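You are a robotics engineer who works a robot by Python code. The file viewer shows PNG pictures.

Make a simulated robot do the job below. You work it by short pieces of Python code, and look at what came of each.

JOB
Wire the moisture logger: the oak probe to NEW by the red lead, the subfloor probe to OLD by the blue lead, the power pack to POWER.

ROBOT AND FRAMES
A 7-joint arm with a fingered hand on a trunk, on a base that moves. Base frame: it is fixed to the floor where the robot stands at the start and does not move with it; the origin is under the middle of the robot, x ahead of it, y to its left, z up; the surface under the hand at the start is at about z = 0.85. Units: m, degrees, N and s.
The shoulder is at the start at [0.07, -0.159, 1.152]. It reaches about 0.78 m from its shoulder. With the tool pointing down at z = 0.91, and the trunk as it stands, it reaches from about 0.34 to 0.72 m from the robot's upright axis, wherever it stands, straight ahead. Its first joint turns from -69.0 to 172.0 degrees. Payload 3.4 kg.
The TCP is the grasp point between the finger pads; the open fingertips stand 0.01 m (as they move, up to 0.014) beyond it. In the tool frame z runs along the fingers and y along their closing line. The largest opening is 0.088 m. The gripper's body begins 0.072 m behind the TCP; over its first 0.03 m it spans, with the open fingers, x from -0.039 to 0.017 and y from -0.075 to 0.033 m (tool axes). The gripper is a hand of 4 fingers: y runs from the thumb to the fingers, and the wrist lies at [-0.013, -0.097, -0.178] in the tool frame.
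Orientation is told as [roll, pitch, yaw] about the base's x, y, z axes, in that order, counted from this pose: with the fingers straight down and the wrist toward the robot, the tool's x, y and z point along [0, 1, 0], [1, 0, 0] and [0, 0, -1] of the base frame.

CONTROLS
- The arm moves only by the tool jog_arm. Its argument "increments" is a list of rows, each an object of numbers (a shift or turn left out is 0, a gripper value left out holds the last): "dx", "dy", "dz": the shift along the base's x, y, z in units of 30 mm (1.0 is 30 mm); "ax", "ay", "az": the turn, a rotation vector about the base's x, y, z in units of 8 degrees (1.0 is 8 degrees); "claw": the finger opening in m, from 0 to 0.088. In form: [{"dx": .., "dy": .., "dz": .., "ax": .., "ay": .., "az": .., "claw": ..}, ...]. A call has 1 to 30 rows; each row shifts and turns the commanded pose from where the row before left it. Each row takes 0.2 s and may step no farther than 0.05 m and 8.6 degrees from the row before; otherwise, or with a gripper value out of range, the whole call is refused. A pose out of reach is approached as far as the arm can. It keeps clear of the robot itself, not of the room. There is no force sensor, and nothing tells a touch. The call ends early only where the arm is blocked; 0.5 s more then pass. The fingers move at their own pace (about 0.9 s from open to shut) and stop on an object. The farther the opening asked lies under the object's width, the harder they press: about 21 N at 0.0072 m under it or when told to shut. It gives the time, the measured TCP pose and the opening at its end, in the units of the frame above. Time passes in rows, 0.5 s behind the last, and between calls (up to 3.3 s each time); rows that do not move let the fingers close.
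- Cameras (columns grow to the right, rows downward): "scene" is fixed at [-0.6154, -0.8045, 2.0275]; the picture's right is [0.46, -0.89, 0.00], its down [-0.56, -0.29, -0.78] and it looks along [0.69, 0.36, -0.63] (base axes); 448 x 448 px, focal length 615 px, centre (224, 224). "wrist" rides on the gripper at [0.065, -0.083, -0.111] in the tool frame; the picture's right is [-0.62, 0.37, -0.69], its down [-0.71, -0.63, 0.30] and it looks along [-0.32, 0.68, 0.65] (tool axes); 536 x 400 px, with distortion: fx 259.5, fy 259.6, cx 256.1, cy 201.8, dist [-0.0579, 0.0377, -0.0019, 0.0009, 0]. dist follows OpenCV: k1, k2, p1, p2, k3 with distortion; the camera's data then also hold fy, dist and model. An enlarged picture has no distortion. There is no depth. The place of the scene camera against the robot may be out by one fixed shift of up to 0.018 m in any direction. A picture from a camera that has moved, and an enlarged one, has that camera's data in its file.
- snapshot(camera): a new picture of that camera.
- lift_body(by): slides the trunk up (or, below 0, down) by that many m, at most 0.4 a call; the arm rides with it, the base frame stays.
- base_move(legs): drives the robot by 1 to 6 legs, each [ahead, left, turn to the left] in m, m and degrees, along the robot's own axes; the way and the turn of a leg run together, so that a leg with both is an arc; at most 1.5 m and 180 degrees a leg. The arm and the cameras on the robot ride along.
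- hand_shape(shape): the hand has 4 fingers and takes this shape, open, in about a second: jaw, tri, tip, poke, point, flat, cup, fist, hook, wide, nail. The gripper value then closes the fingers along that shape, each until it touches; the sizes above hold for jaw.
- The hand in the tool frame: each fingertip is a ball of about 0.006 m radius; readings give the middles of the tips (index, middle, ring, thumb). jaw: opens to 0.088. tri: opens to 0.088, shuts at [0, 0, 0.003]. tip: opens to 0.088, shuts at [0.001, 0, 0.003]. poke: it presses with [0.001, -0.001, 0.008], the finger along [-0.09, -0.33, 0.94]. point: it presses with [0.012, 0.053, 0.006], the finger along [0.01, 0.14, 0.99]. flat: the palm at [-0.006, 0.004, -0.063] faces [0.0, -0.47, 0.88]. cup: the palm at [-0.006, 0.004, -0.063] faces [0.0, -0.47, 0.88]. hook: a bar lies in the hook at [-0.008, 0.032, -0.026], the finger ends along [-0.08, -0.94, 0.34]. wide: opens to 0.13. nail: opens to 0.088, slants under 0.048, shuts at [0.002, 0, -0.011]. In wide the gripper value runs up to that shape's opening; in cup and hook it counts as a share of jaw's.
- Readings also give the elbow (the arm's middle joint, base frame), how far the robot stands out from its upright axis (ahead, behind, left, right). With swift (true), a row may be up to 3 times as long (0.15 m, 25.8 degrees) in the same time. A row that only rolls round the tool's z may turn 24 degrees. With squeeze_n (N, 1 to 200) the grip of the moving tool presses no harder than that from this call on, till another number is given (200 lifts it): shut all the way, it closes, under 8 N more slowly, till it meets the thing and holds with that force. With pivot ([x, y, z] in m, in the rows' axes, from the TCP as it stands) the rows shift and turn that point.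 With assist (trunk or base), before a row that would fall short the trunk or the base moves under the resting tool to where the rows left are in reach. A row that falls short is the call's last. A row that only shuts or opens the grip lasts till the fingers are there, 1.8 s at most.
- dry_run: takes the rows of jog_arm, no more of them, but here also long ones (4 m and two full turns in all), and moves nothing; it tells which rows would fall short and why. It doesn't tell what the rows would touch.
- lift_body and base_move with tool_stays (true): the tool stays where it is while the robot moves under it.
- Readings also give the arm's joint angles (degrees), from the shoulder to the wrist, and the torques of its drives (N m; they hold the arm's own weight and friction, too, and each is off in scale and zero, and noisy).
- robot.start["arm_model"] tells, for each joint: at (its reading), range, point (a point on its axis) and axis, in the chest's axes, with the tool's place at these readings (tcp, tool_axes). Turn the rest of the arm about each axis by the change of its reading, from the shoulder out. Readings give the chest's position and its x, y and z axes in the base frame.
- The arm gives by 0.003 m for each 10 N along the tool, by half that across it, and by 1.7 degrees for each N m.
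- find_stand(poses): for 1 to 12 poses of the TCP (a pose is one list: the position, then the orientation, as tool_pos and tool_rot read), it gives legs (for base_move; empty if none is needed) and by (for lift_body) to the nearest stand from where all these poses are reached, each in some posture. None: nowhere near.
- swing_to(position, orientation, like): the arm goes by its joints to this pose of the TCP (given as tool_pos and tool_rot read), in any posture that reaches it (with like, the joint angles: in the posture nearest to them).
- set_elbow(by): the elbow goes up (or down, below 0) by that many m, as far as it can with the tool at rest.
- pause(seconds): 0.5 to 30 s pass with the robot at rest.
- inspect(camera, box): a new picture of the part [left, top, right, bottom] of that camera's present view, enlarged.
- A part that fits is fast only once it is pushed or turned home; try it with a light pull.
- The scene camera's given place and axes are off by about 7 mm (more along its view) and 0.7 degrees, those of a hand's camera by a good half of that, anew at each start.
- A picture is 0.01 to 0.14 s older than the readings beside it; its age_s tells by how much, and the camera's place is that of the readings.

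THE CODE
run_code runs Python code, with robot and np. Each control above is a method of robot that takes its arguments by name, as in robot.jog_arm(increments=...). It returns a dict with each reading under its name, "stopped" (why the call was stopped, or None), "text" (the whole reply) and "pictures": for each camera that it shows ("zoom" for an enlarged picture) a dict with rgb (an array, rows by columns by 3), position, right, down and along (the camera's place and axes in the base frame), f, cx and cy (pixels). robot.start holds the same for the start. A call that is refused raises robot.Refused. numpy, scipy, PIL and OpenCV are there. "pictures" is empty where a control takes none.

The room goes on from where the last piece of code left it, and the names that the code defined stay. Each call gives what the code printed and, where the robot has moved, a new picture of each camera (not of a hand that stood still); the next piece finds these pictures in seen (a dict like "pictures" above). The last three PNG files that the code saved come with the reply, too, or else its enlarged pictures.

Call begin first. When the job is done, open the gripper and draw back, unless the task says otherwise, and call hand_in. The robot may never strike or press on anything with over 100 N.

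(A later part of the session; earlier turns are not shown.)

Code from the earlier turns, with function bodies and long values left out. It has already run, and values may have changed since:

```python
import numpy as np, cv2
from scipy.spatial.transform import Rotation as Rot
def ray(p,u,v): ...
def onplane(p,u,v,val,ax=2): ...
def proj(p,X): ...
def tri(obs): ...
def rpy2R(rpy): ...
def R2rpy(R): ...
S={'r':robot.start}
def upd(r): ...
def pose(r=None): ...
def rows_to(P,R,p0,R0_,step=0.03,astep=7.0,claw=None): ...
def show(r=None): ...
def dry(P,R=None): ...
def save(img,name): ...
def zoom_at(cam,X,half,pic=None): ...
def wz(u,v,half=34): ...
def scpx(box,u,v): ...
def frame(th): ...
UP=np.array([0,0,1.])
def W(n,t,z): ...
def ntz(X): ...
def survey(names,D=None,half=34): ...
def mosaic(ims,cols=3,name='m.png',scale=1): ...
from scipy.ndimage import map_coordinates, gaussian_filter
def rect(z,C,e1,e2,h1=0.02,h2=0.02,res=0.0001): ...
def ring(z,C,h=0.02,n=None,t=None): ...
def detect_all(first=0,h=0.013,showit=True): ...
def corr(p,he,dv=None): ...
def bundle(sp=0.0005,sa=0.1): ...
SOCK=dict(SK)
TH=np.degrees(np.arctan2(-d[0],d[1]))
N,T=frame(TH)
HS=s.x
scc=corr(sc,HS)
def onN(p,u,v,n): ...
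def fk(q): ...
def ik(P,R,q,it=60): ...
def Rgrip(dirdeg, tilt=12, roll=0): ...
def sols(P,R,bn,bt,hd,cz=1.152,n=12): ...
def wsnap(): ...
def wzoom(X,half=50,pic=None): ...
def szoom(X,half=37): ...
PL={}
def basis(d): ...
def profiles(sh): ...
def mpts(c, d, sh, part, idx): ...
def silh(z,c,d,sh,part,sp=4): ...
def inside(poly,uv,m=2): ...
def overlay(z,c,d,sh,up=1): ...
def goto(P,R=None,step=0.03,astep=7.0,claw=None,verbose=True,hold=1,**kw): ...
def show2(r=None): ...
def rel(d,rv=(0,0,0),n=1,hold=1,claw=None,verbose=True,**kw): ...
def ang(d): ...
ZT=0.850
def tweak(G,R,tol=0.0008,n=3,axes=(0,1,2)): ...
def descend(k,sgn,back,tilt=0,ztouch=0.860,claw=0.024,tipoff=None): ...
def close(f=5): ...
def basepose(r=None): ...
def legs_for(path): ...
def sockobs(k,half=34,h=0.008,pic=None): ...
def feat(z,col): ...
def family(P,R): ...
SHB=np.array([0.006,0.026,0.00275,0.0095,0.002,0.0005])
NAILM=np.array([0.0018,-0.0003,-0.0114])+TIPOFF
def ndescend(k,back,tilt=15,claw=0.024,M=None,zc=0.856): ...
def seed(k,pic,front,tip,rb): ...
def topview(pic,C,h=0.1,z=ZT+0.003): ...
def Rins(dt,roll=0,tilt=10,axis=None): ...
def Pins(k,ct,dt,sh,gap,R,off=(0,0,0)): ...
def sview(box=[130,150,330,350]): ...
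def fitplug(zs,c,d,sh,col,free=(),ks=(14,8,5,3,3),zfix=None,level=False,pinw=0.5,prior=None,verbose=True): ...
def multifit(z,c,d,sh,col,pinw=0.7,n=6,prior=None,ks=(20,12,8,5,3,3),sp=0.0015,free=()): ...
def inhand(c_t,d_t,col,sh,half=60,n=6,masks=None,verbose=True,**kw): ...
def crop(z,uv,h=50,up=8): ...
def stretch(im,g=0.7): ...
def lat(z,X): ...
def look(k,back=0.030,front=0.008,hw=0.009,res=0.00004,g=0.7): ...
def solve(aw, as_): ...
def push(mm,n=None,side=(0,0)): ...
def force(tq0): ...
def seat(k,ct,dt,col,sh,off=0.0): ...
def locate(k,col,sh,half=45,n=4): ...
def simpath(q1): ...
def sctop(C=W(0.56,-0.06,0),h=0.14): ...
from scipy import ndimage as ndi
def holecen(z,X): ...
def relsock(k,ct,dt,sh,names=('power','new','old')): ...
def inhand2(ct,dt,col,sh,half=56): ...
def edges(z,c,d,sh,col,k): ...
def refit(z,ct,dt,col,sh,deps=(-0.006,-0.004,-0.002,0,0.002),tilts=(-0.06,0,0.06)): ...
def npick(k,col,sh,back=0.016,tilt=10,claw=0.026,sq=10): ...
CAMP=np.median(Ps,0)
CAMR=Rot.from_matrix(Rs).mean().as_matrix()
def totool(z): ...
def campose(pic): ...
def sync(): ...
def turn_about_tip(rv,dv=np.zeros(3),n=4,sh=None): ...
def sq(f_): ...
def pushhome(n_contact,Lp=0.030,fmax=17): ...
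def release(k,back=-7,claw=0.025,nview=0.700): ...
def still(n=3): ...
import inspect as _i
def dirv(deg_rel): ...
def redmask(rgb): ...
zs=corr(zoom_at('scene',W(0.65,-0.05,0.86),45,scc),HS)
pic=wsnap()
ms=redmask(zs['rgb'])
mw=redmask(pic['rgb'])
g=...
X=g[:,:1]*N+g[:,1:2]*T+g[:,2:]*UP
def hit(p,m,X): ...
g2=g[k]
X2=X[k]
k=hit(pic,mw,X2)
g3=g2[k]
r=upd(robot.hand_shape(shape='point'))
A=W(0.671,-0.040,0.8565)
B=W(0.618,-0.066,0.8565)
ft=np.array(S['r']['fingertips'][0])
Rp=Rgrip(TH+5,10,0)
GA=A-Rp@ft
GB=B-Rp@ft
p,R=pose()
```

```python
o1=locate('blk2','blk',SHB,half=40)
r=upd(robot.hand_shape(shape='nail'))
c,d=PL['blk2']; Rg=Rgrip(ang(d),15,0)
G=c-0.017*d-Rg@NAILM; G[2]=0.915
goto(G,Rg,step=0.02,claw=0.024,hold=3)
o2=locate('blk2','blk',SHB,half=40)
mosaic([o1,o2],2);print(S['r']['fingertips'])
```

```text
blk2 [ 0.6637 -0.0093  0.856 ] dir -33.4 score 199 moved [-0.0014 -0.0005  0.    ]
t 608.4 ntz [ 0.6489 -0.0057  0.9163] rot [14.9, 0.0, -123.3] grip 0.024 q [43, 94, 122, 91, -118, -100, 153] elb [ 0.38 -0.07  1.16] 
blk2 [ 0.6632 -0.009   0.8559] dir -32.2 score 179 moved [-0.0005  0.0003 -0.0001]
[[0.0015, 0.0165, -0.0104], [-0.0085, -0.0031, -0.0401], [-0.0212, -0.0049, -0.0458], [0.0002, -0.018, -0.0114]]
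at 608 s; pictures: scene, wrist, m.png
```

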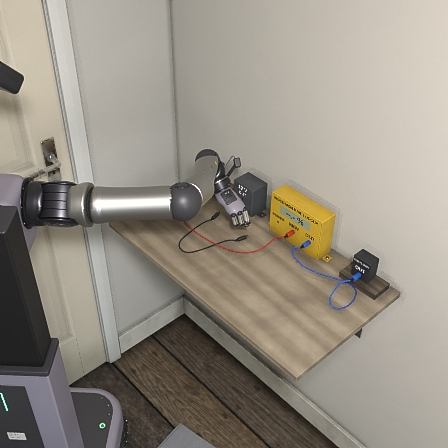

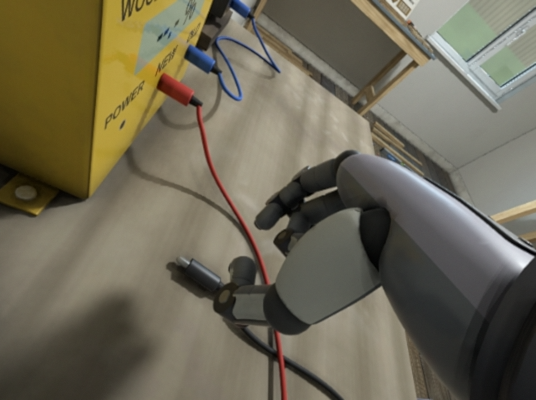

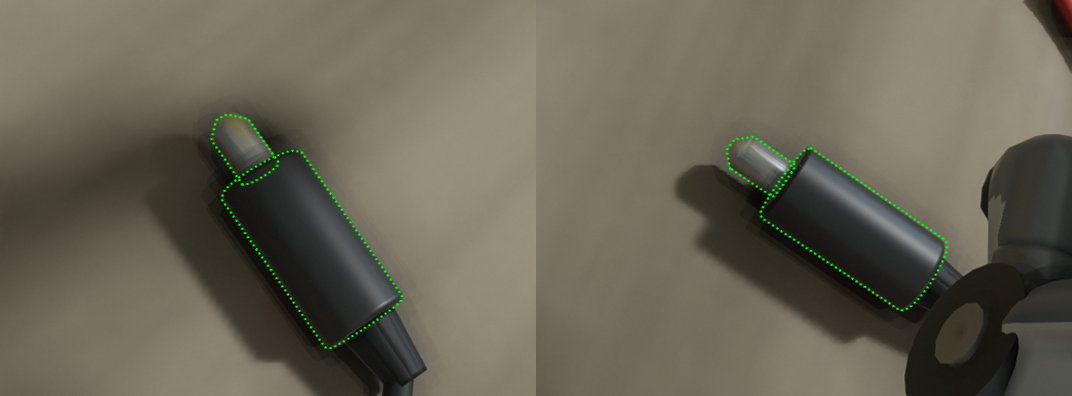

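```python
G,Rg=ndescend('blk2',0.017,tilt=15,claw=0.024)
rel([0,0,G[2]+0.0005-pose()[0][2]],n=3)
a0=wz(255,245,55)['rgb'];close(5)
a1=wz(255,245,55)['rgb']
r=rel([0,0,0.008],n=2);print(r['fingertips']);a2=wz(255,245,55)['rgb']
mosaic([a0,a1,a2],3)
```

```text
t 611.9 ntz [ 0.6497 -0.0059  0.8605] rot [15.6, 0.0, -122.4] grip 0.0239 q [41, 90, 116, 88, -120, -92, 157] elb [ 0.4  -0.06  1.14] 
t 614.7 ntz [ 0.6511 -0.0062  0.8482] rot [14.8, 0.1, -122.4] grip 0.0239 q [41, 89, 115, 86, -120, -91, 156] elb [ 0.4  -0.06  1.14] 
err ntz mm [1.  0.7 3.7] zt 0.8444675889289638
t 616.1 ntz [ 0.6496 -0.0077  0.8462] rot [14.9, 0.1, -122.5] grip 0.0248 q [41, 89, 115, 86, -120, -91, 157] elb [ 0.4  -0.05  1.14] 
closed 0.0122 [[0.0029, 0.0088, -0.0099], [-0.0077, -0.0029, -0.0391], [-0.0211, -0.0065, -0.0459], [0.0027, -0.013, -0.0122]] [ 0.6491 -0.0063  0.8448]
t 617.9 ntz [ 0.6486 -0.0071  0.8513] rot [14.8, 0.1, -122.4] grip 0.007 q [41, 90, 115, 87, -120, -92, 156] elb [ 0.4  -0.06  1.14] 
[[0.0033, 0.0083, -0.0095], [-0.0064, -0.003, -0.0444], [-0.0206, -0.005, -0.0508], [0.0027, -0.013, -0.0122]]
at 618 s; pictures: scene, wrist, m.png
```

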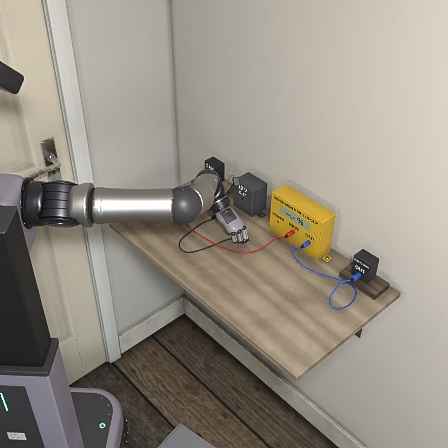

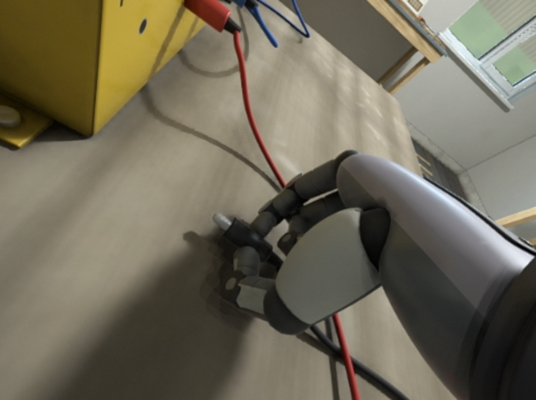

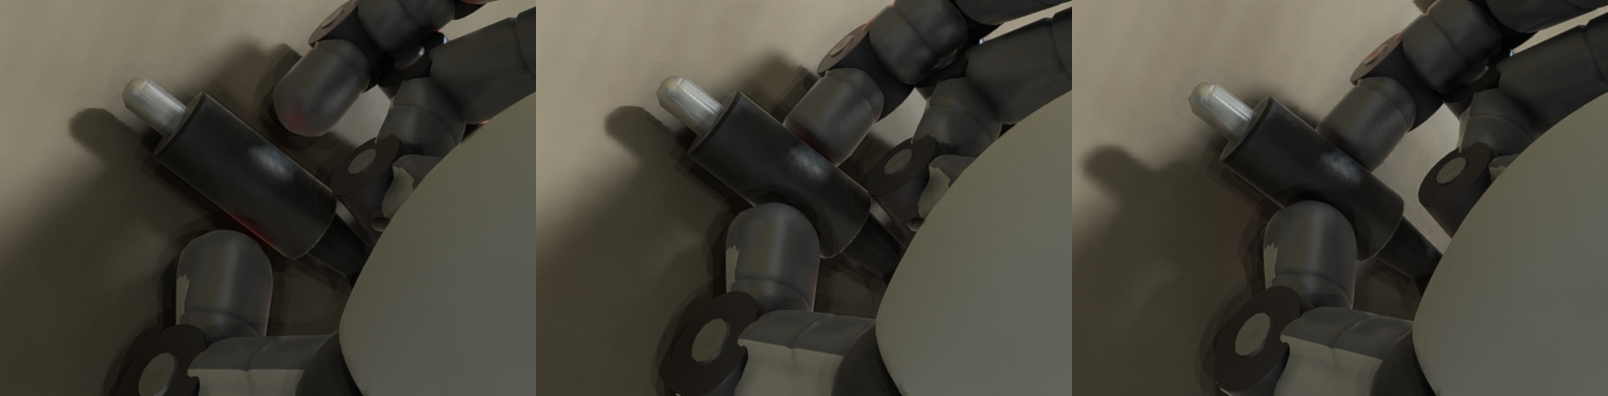

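```python
sq(8)
rel([0,0,0.038],n=6,hold=2);print(S['r']['fingertips'])
a_=np.radians(15);d0=np.array([np.cos(a_),0,np.sin(a_)])
r=S['r'];mid=(np.array(r['fingertips'][0])+np.array(r['fingertips'][3]))/2
ct0=mid+0.015*d0
ct,dt,z=inhand2(ct0,d0,'blk',SHB,half=40)
print(ct0*1000,ct*1000,dt)
o=overlay(z,ct,dt,SHB,up=2);save(stretch(o,0.7),'o.png')
```

```text
sq 8 [0.0033, 0.0083, -0.0095] [0.0027, -0.013, -0.0122]
t 620.2 ntz [ 0.6507 -0.008   0.8901] rot [14.8, 0.1, -122.4] grip 0.0068 q [45, 93, 116, 90, -119, -96, 154] elb [ 0.39 -0.06  1.15] 
[[0.0033, 0.0083, -0.0095], [-0.0064, -0.003, -0.0444], [-0.0206, -0.005, -0.0508], [0.0027, -0.013, -0.0122]]
in hand 181 c [15.8 -3.2 -6.4] d [ 0.972 -0.025  0.232] tip [25.1 -3.5 -4.2]
in hand 181 c [15.8 -3.2 -6.3] d [ 0.972 -0.024  0.233] tip [25.1 -3.4 -4.1]
in hand 181 c [15.8 -3.2 -6.4] d [ 0.972 -0.024  0.233] tip [25.1 -3.5 -4.1]
[17.4889 -2.35   -6.9677] [15.838  -3.2359 -6.3685] [ 0.9724 -0.0248  0.2319]
at 620 s; pictures: scene, wrist, o.png
```

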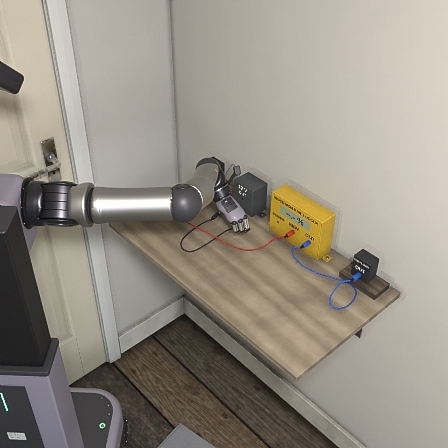

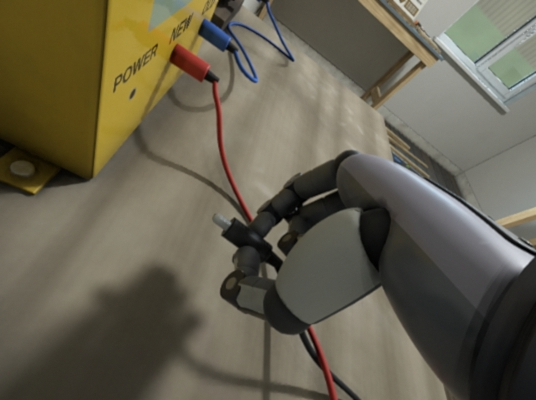

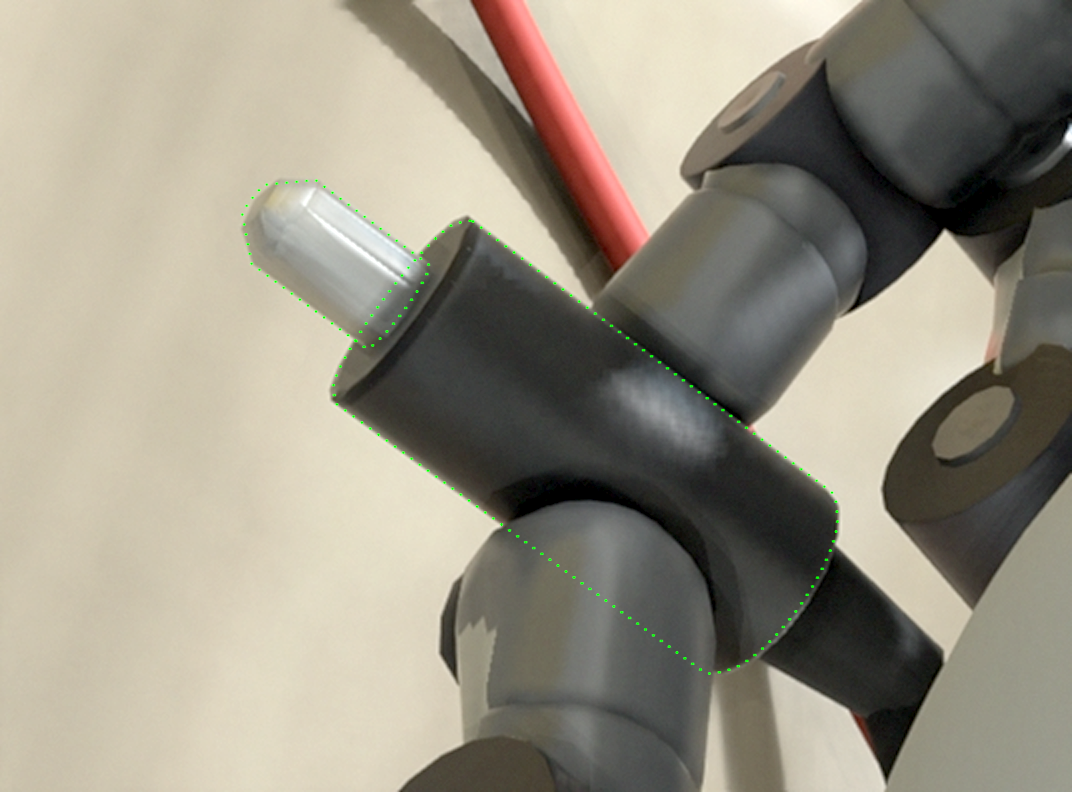

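```python
Ri=Rins(dt,roll=0,tilt=13)
P=Pins('power',ct,dt,SHB,0.025,Ri);print(ntz(P),R2rpy(Ri));
goto(W(0.675,-0.045,0.897),Ri,step=0.012,astep=4)
goto(P,Ri,step=0.008);tweak(P,Ri)
print(S['r']['fingertips'])
p,R=pose();z=totool(wzoom(p+R@(ct-0.008*dt),40));ct,dt=refit(z,ct,dt,'blk',SHB,deps=(-0.002,0,0.002))
e=relsock('power',ct,dt,SHB,names=('power',))
look('power',back=0.040,front=0.008,hw=0.009,res=0.00005,g=0.7)
```

```text
[ 0.6942 -0.0634  0.8911] [  13.4148    0.0051 -111.1869]
t 621.8 ntz [ 0.6746 -0.0446  0.8979] rot [13.7, -0.3, -111.2] grip 0.0068 q [45, 97, 113, 86, -121, -85, 140] elb [ 0.38 -0.08  1.17] 
t 623.0 ntz [ 0.696  -0.0615  0.8898] rot [13.3, 0.1, -111.1] grip 0.0068 q [47, 94, 112, 78, -121, -83, 134] elb [ 0.39 -0.07  1.16] 
t 624.8 ntz [ 0.6945 -0.0636  0.8905] rot [13.3, 0.1, -111.1] grip 0.0068 q [47, 94, 112, 78, -121, -82, 134] elb [ 0.38 -0.07  1.16] 
[[0.0033, 0.0083, -0.0095], [-0.0064, -0.003, -0.0444], [-0.0206, -0.005, -0.0508], [0.0027, -0.013, -0.0122]]
in hand 210 c [16.  -3.2 -6.6] d [ 0.976 -0.014  0.215] tip [25.3 -3.3 -4.6]
in hand 209 c [16.  -3.2 -6.6] d [ 0.976 -0.014  0.216] tip [25.3 -3.3 -4.6]
in hand 209 c [16.  -3.1 -6.6] d [ 0.976 -0.014  0.216] tip [25.3 -3.3 -4.6]
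['power'] res [ 0. -0.] cam corr [-0.  -0.1  0.1] [-0.01  0.   -0.  ]
socket-tip ntz mm [24.64  0.46  0.07] axis off deg (t,z) [-0.5  0.9]
lateral axes ntz [[-0.0, -0.82, 0.57], [-0.0, 0.78, 0.63]] px per mm 20.0 rows 360
at 625 s; pictures: scene, wrist, look.png
```

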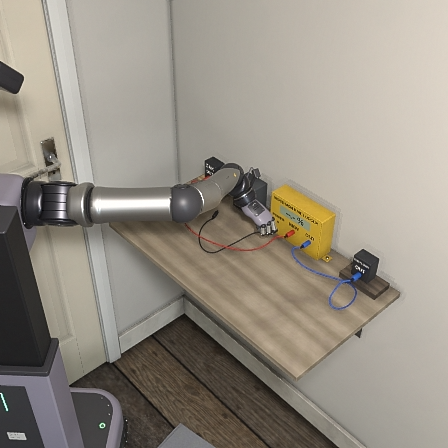

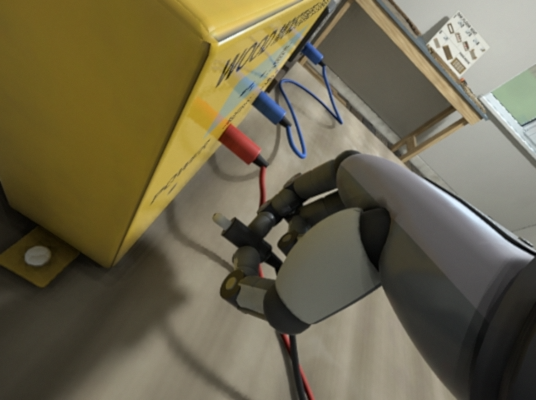

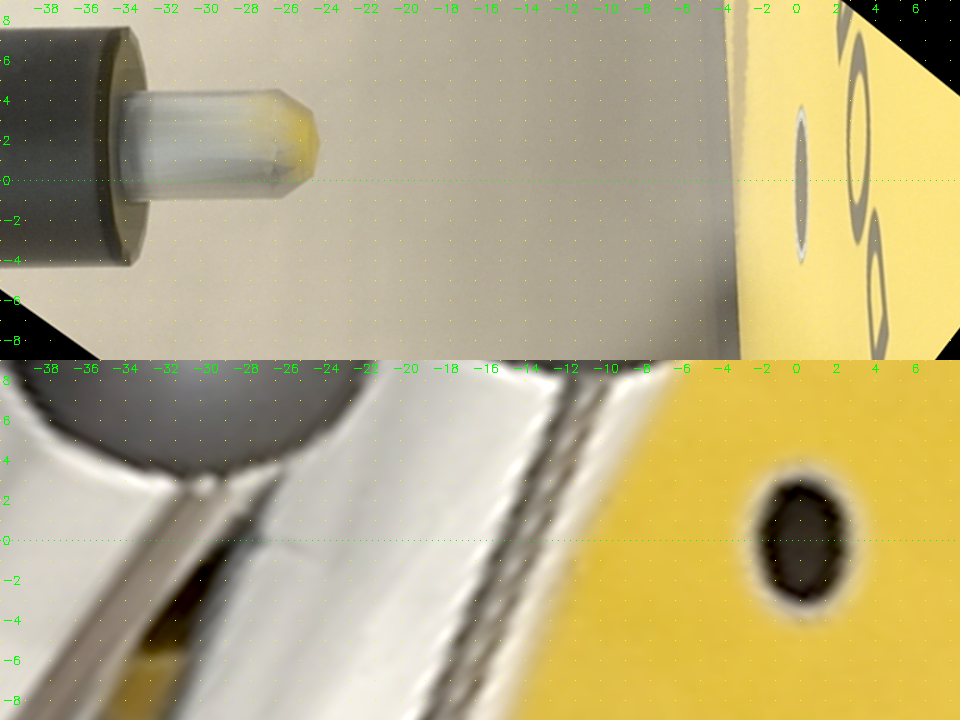

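```python
p,R=pose();z=look.zw
o=overlay(z,p+R@ct,R@dt,SHB,up=2)
u,v=proj(z,SOCK['power'])[0];cv2.circle(o,(int(u*2),int(v*2)),4,(255,0,0),-1)
save(stretch(o,0.8),'o.png')
print(R.T@(z['position']-p), [R.T@z[a] for a in ('right','down','along')])
r2=robot.snapshot(camera='wrist');print({k:r2[k] for k in r2 if k not in('pictures','text')}, p)
```

```text
[ 0.0604 -0.0802 -0.1095] [array([-0.6213,  0.3681, -0.6917]), array([-0.7128, -0.6322,  0.3038]), array([-0.3255,  0.6818,  0.6552])]
{'stopped': None, 'taken': ''} [ 0.6321 -0.2947  0.8905]
at 625 s; pictures: o.png
```

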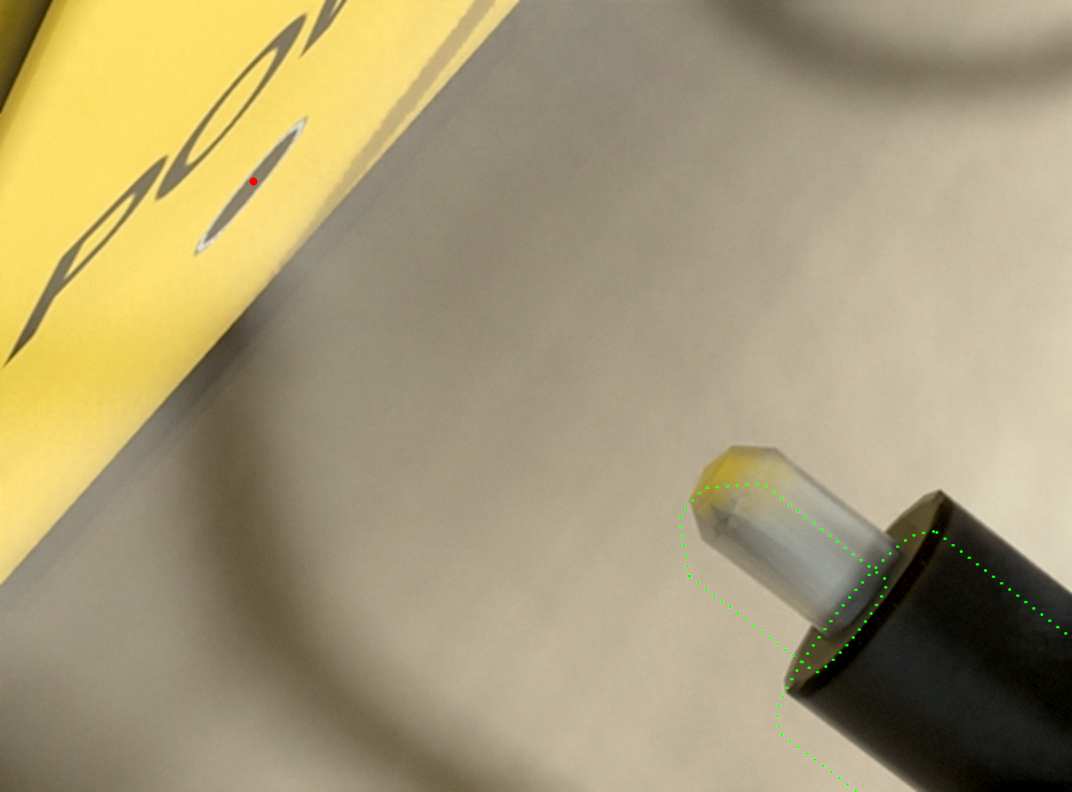

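```python
def ppose(z):
    Rz=np.stack([z['right'],z['down'],z['along']],1);R=Rz@CAMR.T;return z['position']-R@CAMP,R
p2,R2=ppose(look.zw);print(ntz(p2),ntz(pose()[0]))
print('sock-tip',ntz(SOCK['power']-(p2+R2@(ct+dt*SHB[3])))*1000)
zs=szoom(p2+R2@(ct-0.005*dt))
o=overlay(zs,p2+R2@ct,R2@dt,SHB,up=2)
mosaic([stretch(cv2.resize(zs['rgb'],None,fx=2,fy=2,interpolation=cv2.INTER_CUBIC),0.6),stretch(o,0.6)],2)
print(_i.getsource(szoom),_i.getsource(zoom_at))
```

```text
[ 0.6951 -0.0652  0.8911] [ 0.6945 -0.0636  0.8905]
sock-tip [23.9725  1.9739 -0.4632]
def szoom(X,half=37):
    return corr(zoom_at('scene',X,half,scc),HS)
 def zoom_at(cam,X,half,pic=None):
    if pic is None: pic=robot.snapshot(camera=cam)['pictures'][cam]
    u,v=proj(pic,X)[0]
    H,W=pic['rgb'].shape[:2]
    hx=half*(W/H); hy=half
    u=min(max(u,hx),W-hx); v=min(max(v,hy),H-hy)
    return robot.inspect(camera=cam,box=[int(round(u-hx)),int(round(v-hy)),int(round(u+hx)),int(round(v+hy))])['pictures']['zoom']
at 625 s; pictures: m.png
```

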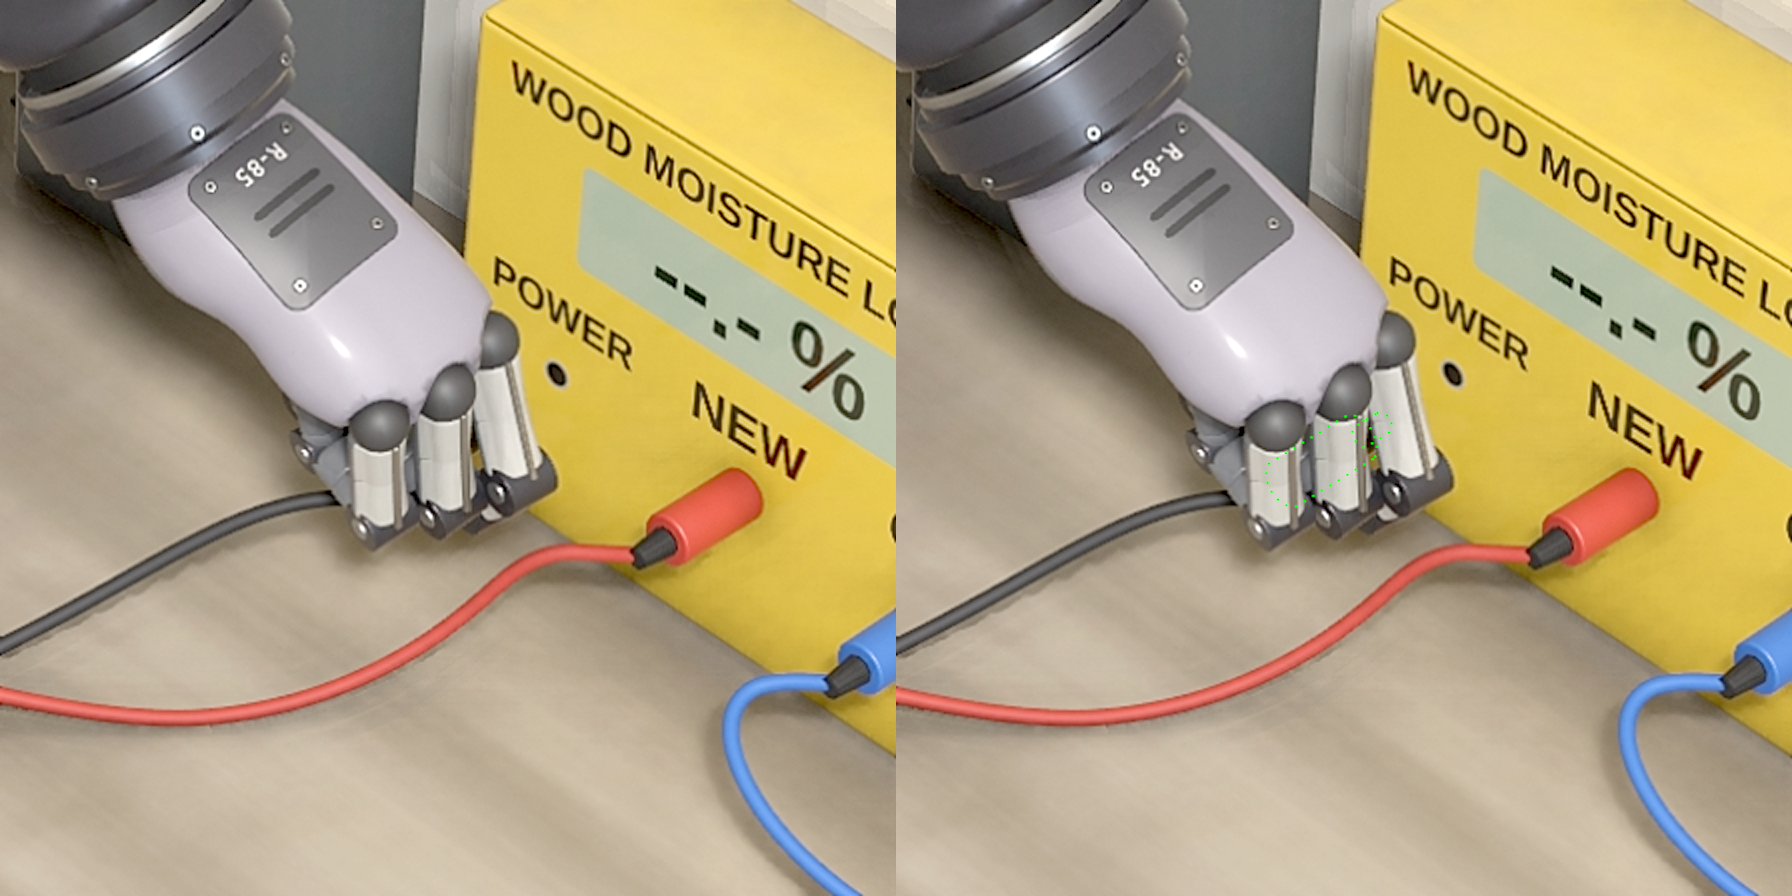

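```python
dv=solve(-2.05,-0.2)
Rn=Rins(dt,roll=-4,tilt=13);rv=Rot.from_matrix(Rn@pose()[1].T).as_rotvec(degrees=True);print(ntz(rv))
turn_about_tip(rv,dv+N*0.005,n=4,sh=SHB)
look('power',back=0.036,front=0.006,hw=0.009,res=0.00004,g=0.6)
p2,R2=ppose(look.zw);print('sock-tip',ntz(SOCK['power']-(p2+R2@(ct+dt*SHB[3])))*1000, ntz(SOCK['power']-(pose()[0]+R2@(ct+dt*SHB[3])))*1000)
```

```text
move t,z mm [ 1.23 -1.83]
[-4.0878  0.876   0.4901]
t 626.1 ntz [ 0.6987 -0.061   0.8884] rot [12.6, -4.0, -110.9] grip 0.0067 q [47, 91, 113, 76, -125, -86, 133] elb [ 0.4  -0.06  1.15] 
lateral axes ntz [[0.0, -0.77, 0.64], [-0.0, 0.78, 0.63]] px per mm 25.0 rows 450
sock-tip [18.4561  1.0893  2.4161] [20.2518 -2.9949  2.899 ]
at 626 s; pictures: scene, wrist, look.png
```

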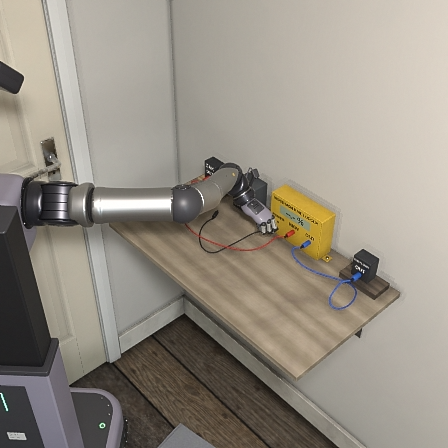

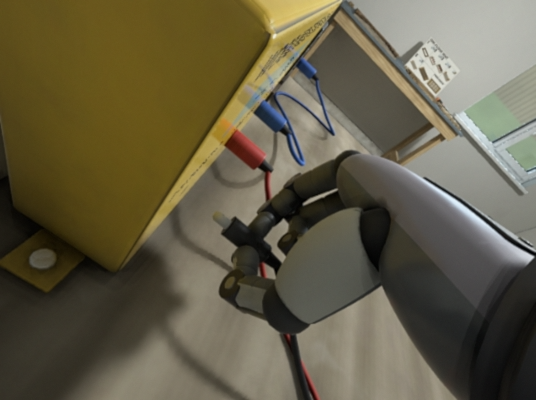

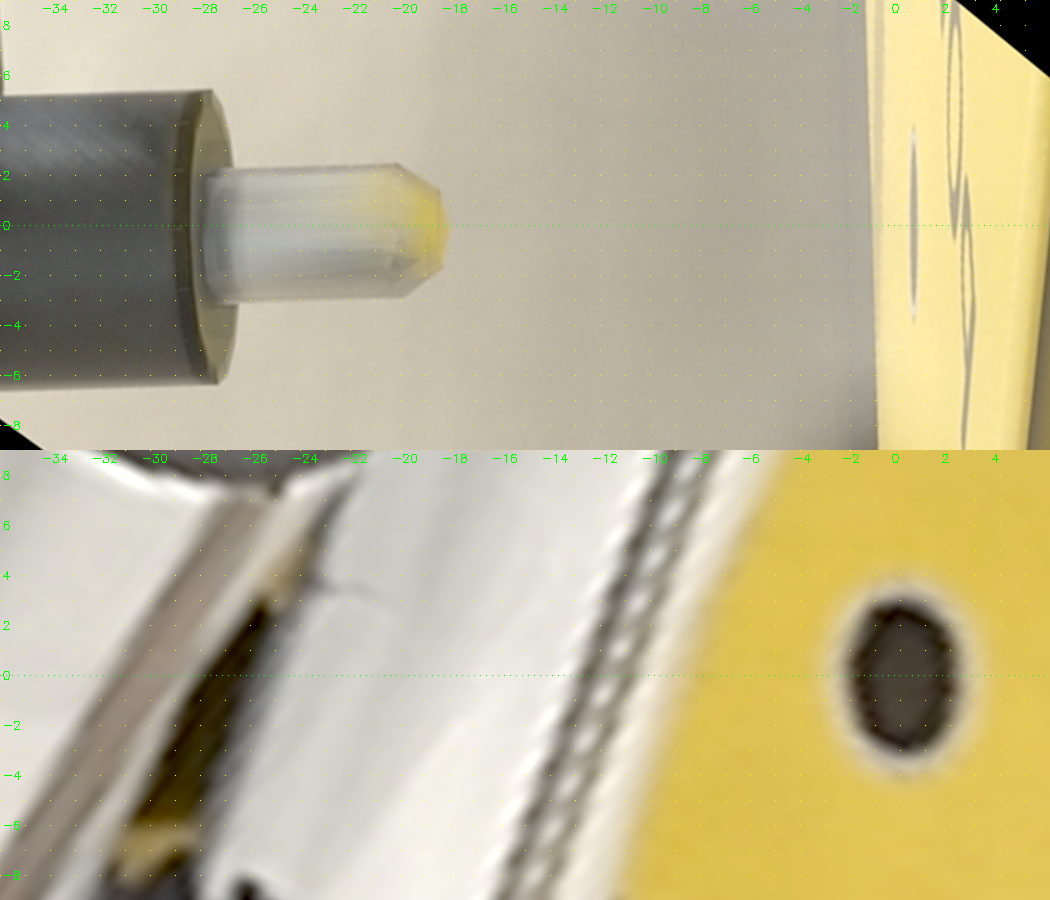

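```python
def blob(X,half=30,pic=None):
    z=wzoom(X,half,pic);u,v=proj(z,X)[0];B=gaussian_filter(z['rgb'][...,2].astype(float),1.5)
    yy,xx=np.mgrid[:B.shape[0],:B.shape[1]];near=np.hypot(xx-u,yy-v)<130
    lo,hi=np.percentile(B[near],15),np.percentile(B[near],92)
    lab,n=ndi.label(B>(lo+hi)/2);i=lab[int(v),int(u)];m=ndi.binary_fill_holes(lab==i)
    c=np.array([xx[m].mean(),yy[m].mean()]);im=z['rgb'].copy();im[m^ndi.binary_erosion(m)]=(0,255,0)
    return z,c,im
def rayof(z,c):
    d=z['along']+z['right']*(c[0]-z['cx'])/z['f']+z['down']*(c[1]-z['cy'])/z['f'];return d/np.linalg.norm(d)
pic=wsnap();XS=onplane(pic,42,258,ZT+0.004);print(ntz(XS))
def track():
    z,c,im=blob(XS);d=rayof(z,c);p2,R2=ppose(z);tip=p2+R2@(ct+dt*SHB[3]);v=tip-z['position']
    # camera-frame only: screw place (on its known height) relative to the tip
    e=lat(z,XS);dist=np.hypot((XS-z['position'])@T,(XS-z['position'])@UP)
    Xr=z['position']+d*dist/np.hypot(d@T,d@UP)
    return (Xr-tip),e,im
v0,e0,im0=track();print(ntz(v0)*1000,ntz(e0))
rel(N*0.012,n=6,hold=2)
v1,e1,im1=track();print('screw-tip change along lateral mm',(v1-v0)@e0*1000,'n',(v1-v0)@N*1000)
mosaic([im0,im1],2)
look('power',back=0.026,front=0.006,hw=0.009,res=0.00004,g=0.6)
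```

```text
[ 0.7746 -0.0144  0.854 ]
[ 49.9623  48.4346 -44.8335] [ 0.     -0.9674  0.2533]
t 627.8 ntz [ 0.7104 -0.0627  0.8895] rot [12.6, -4.1, -110.9] grip 0.0067 q [48, 89, 113, 72, -126, -86, 131] elb [ 0.4  -0.05  1.14] 
screw-tip change along lateral mm -0.8563178744265755 n -10.390497907031138
lateral axes ntz [[0.0, -0.77, 0.64], [-0.0, 0.78, 0.63]] px per mm 25.0 rows 450
at 628 s; pictures: scene, wrist, m.png, look.png
```

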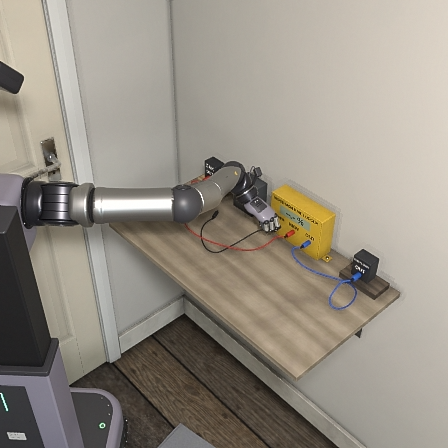

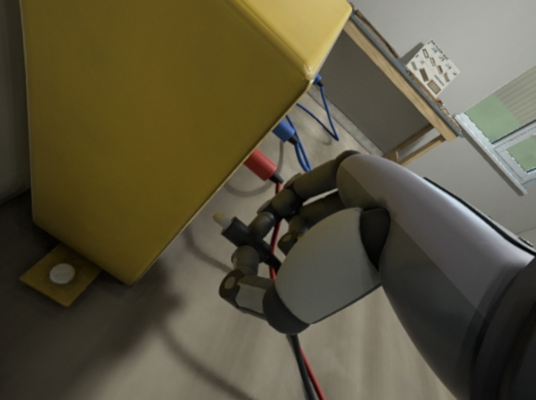

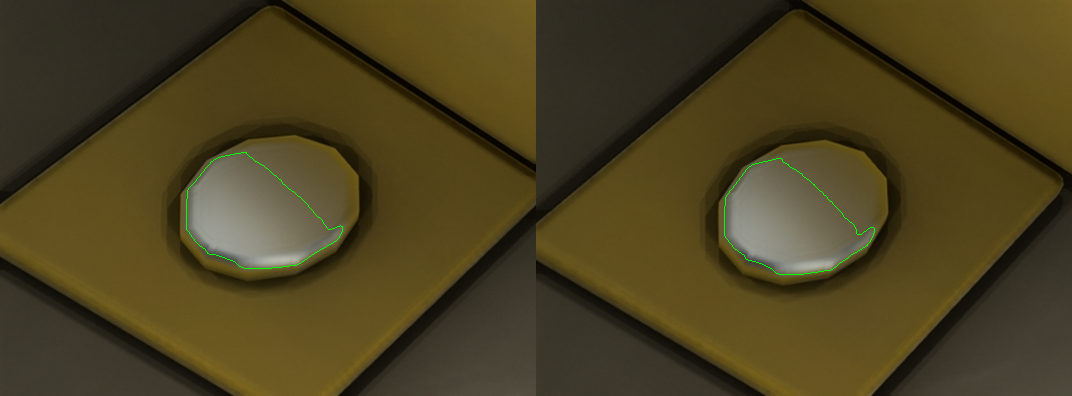

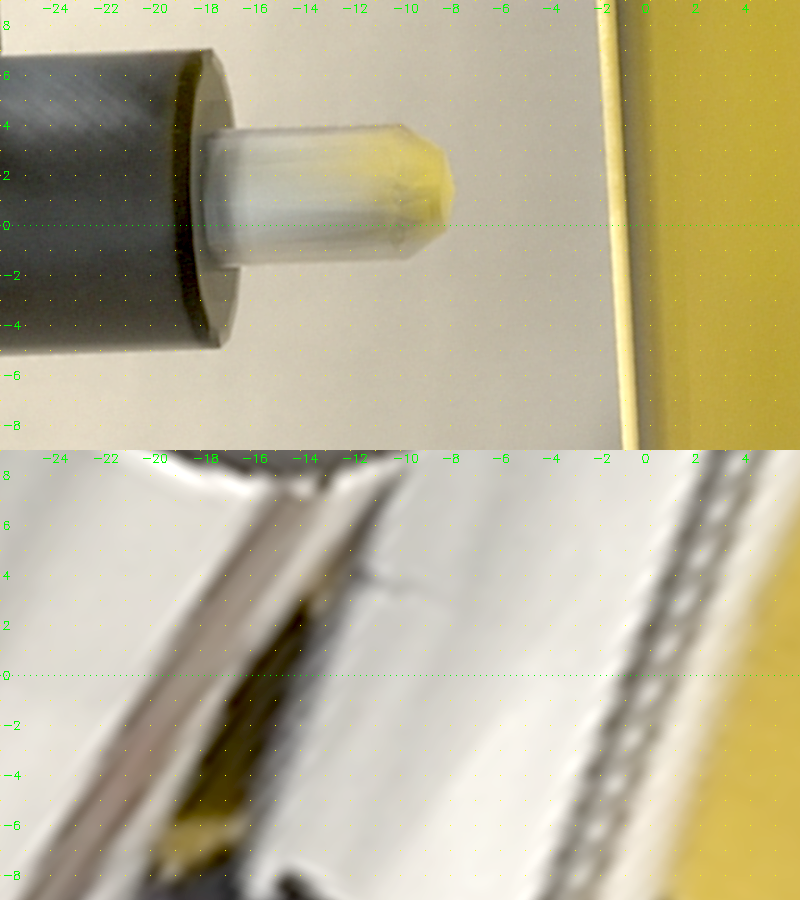

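```python
rel(N*0.005+T*0.0004-UP*0.0009,n=3,hold=2)
v1,e1,im1=track();print('screw-tip change along lateral mm',(v1-v0)@e0*1000,'n',(v1-v0)@N*1000)
look('power',back=0.026,front=0.006,hw=0.009,res=0.00004,g=0.6)
```

```text
t 629.1 ntz [ 0.7153 -0.0618  0.8903] rot [12.6, -4.1, -110.9] grip 0.0067 q [49, 88, 114, 70, -127, -86, 130] elb [ 0.4  -0.05  1.14] 
screw-tip change along lateral mm 3.289174861831465 n -15.320349484284822
lateral axes ntz [[0.0, -0.76, 0.65], [-0.0, 0.78, 0.63]] px per mm 25.0 rows 450
at 629 s; pictures: scene, wrist, look.png
```

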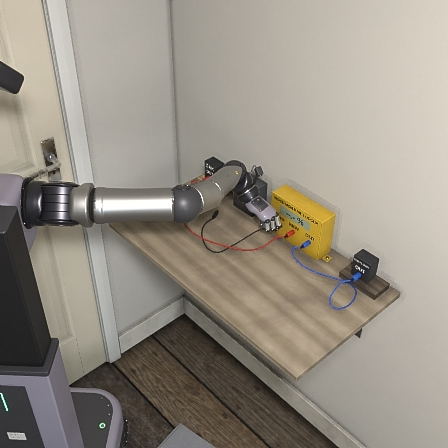

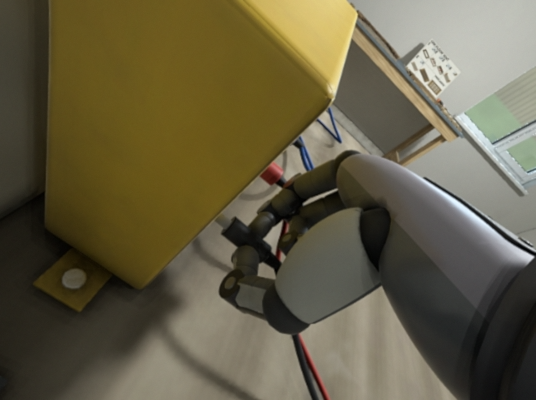

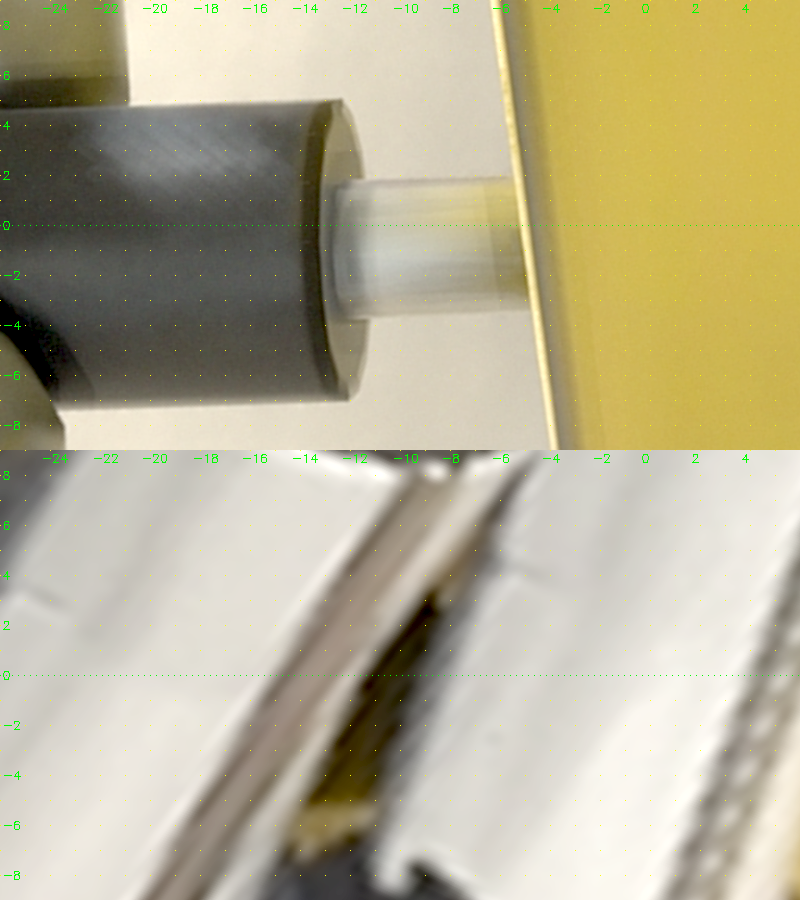

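```python
def disc(im):
    f=gaussian_filter(im.astype(float),(1,1,0));ra=f[...,2]/(f[...,0]+1);g_=(im[...,1]==255)&(im[...,0]==0)
    lab,n=ndi.label((ra>0.52)|ndi.binary_dilation(g_,iterations=2));i=lab[205,265];m=ndi.binary_opening(ndi.binary_fill_holes(lab==i),iterations=3)
    yy,xx=np.mgrid[:m.shape[0],:m.shape[1]];b=ndi.binary_fill_holes(g_)
    o=im.copy();o[m^ndi.binary_erosion(m)]=(255,0,255)
    return np.array([xx[m].mean(),yy[m].mean()]),np.array([xx[b].mean(),yy[b].mean()]),o
z,c,im=blob(XS);dist=np.hypot((XS-z['position'])@T,(XS-z['position'])@UP)
def X3(c): d=rayof(z,c);return d*dist/np.hypot(d@T,d@UP)
cs=[];oo=[]
for im_ in (im0,im1):
    cd,cb,o=disc(im_);cs.append(X3(cd)-X3(cb));oo.append(o);print(cd,cb,cs[-1]@e0*1000)
print('change',((v1+cs[1])-(v0+cs[0]))@e0*1000)
mosaic(oo,2)
```

```text
[260.2748 209.9818] [252.493  215.9888] 0.5850775311553242
[244.5948 237.1159] [267.5 197.5] -2.900953421904357
change -0.19685609122821915
at 629 s; pictures: m.png
```

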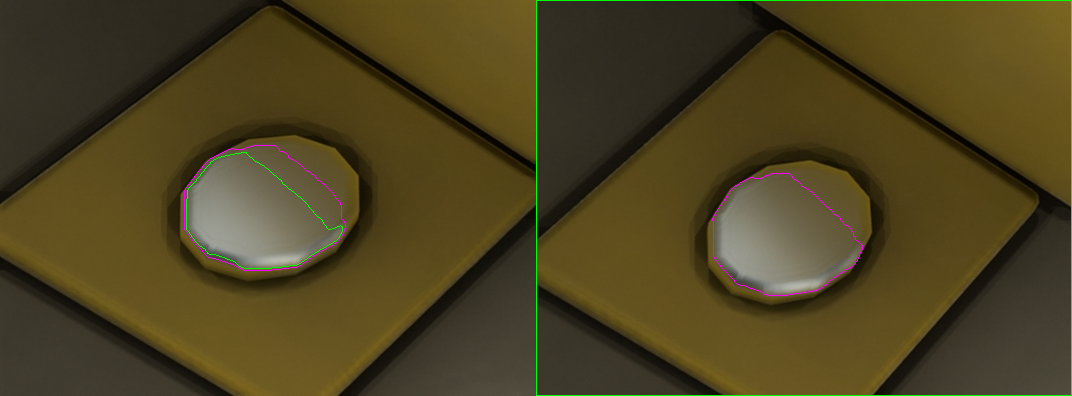

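```python
c0=X3(np.array([269.5,208]))-X3(np.array([252.5,216.0]));c1=X3(np.array([254,232]))-X3(np.array([267.5,197.5]))
ch=((v1+c1)-(v0+c0))@e0*1000;print('screw-tip change',ch)
M=np.array([[e0@T,e0@UP],[look.E[1]@T,look.E[1]@UP]])
dtip=np.linalg.solve(M,[-ch,0.8]);print('tip moved t,z',dtip,'wrist lateral',dtip@[look.E[0]@T,look.E[0]@UP])
```

```text
screw-tip change -0.03125997127523583
tip moved t,z [0.227  0.9903] wrist lateral 0.46756377128420346
at 629 s; pictures: none, as the robot has not moved
```

```python
rel(N*0.0015-T*0.0003-UP*0.0007,n=1,hold=2)
TQ0=np.array(S['r']['joint torques'])
push(4.5);print(force(TQ0))
look('power',back=0.030,front=0.006,hw=0.009,res=0.00004,g=0.6)
```

```text
t 629.8 ntz [ 0.7182 -0.0618  0.8876] rot [12.6, -4.1, -110.9] grip 0.0067 q [49, 87, 114, 69, -127, -86, 129] elb [ 0.4  -0.05  1.14] 
t 631.3 ntz [ 0.7209 -0.0615  0.8874] rot [12.7, -4.1, -111.0] grip 0.006 q [50, 86, 114, 67, -128, -86, 128] elb [ 0.4  -0.05  1.13] 
moved [ 2.6  0.3 -0.2] tips [0.0036, 0.007, -0.0096] [0.0017, -0.0124, -0.0127] tq [5.93, 8.63, 4.66, -1.02, -0.75, 0.36, 0.02]
[2.3 1.2 0.8]
lateral axes ntz [[0.0, -0.76, 0.66], [-0.0, 0.78, 0.63]] px per mm 25.0 rows 450
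at 631 s; pictures: scene, wrist, look.png
```

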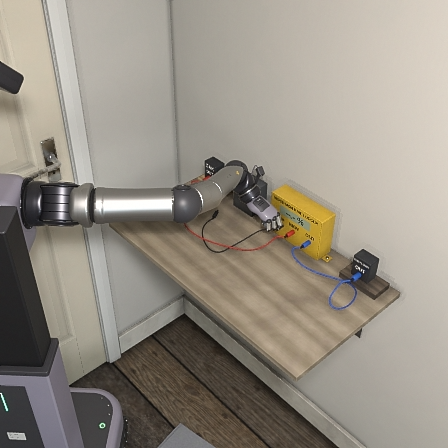

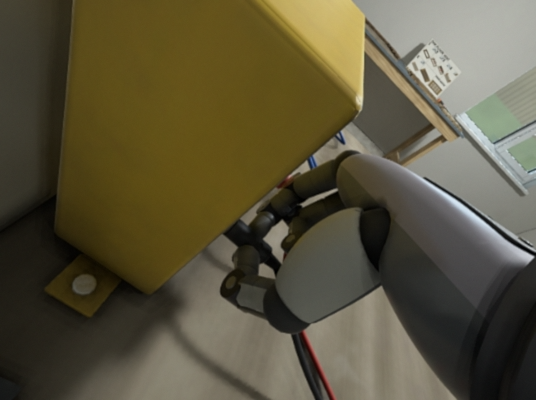

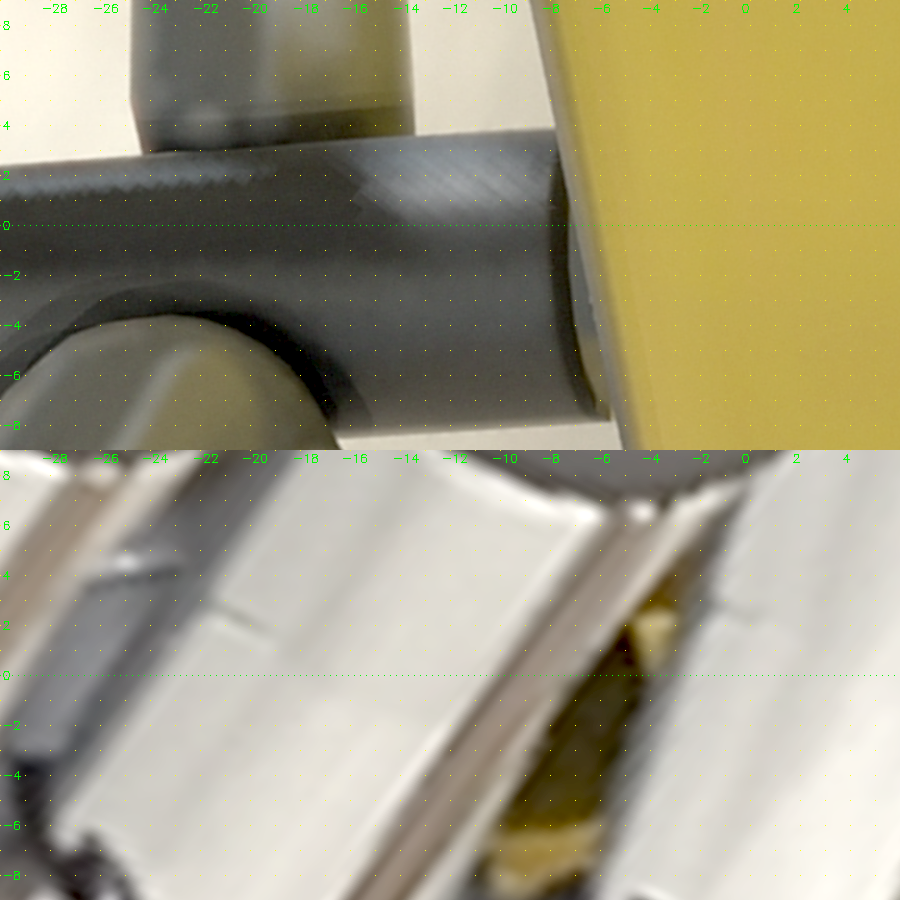

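```python
push(1.5,side=(0,1.1));print(force(TQ0))
sq(14);print(force(TQ0))
push(3);print(force(TQ0))
look('power',back=0.034,front=0.006,hw=0.009,res=0.00004,g=0.6)
```

```text
t 632.0 ntz [ 0.7227 -0.0629  0.8901] rot [12.6, -4.1, -111.0] grip 0.006 q [50, 86, 114, 67, -128, -86, 128] elb [ 0.41 -0.04  1.13] 
moved [ 1.8 -1.4  2.7] tips [0.0036, 0.007, -0.0096] [0.0017, -0.0124, -0.0127] tq [7.05, 7.8, 4.87, -1.27, -0.9, 0.63, 0.03]
[4.1 1.2 0.6]
sq 14 [0.0036, 0.007, -0.0096] [0.0004, -0.0111, -0.0119]
[3.7 1.5 0.2]
t 633.6 ntz [ 0.7248 -0.0642  0.8903] rot [12.5, -4.1, -110.9] grip 0.0046 q [50, 86, 114, 66, -128, -86, 127] elb [ 0.4  -0.04  1.13] 
moved [ 1.8 -1.5  0.1] tips [0.005, 0.0074, -0.0096] [0.0004, -0.0111, -0.0119] tq [7.75, 6.51, 5.73, -0.59, -0.96, 1.27, 0.04]
[6.6 3.2 1.1]
lateral axes ntz [[0.0, -0.77, 0.63], [-0.0, 0.78, 0.63]] px per mm 25.0 rows 450
at 634 s; pictures: scene, wrist, look.png
```

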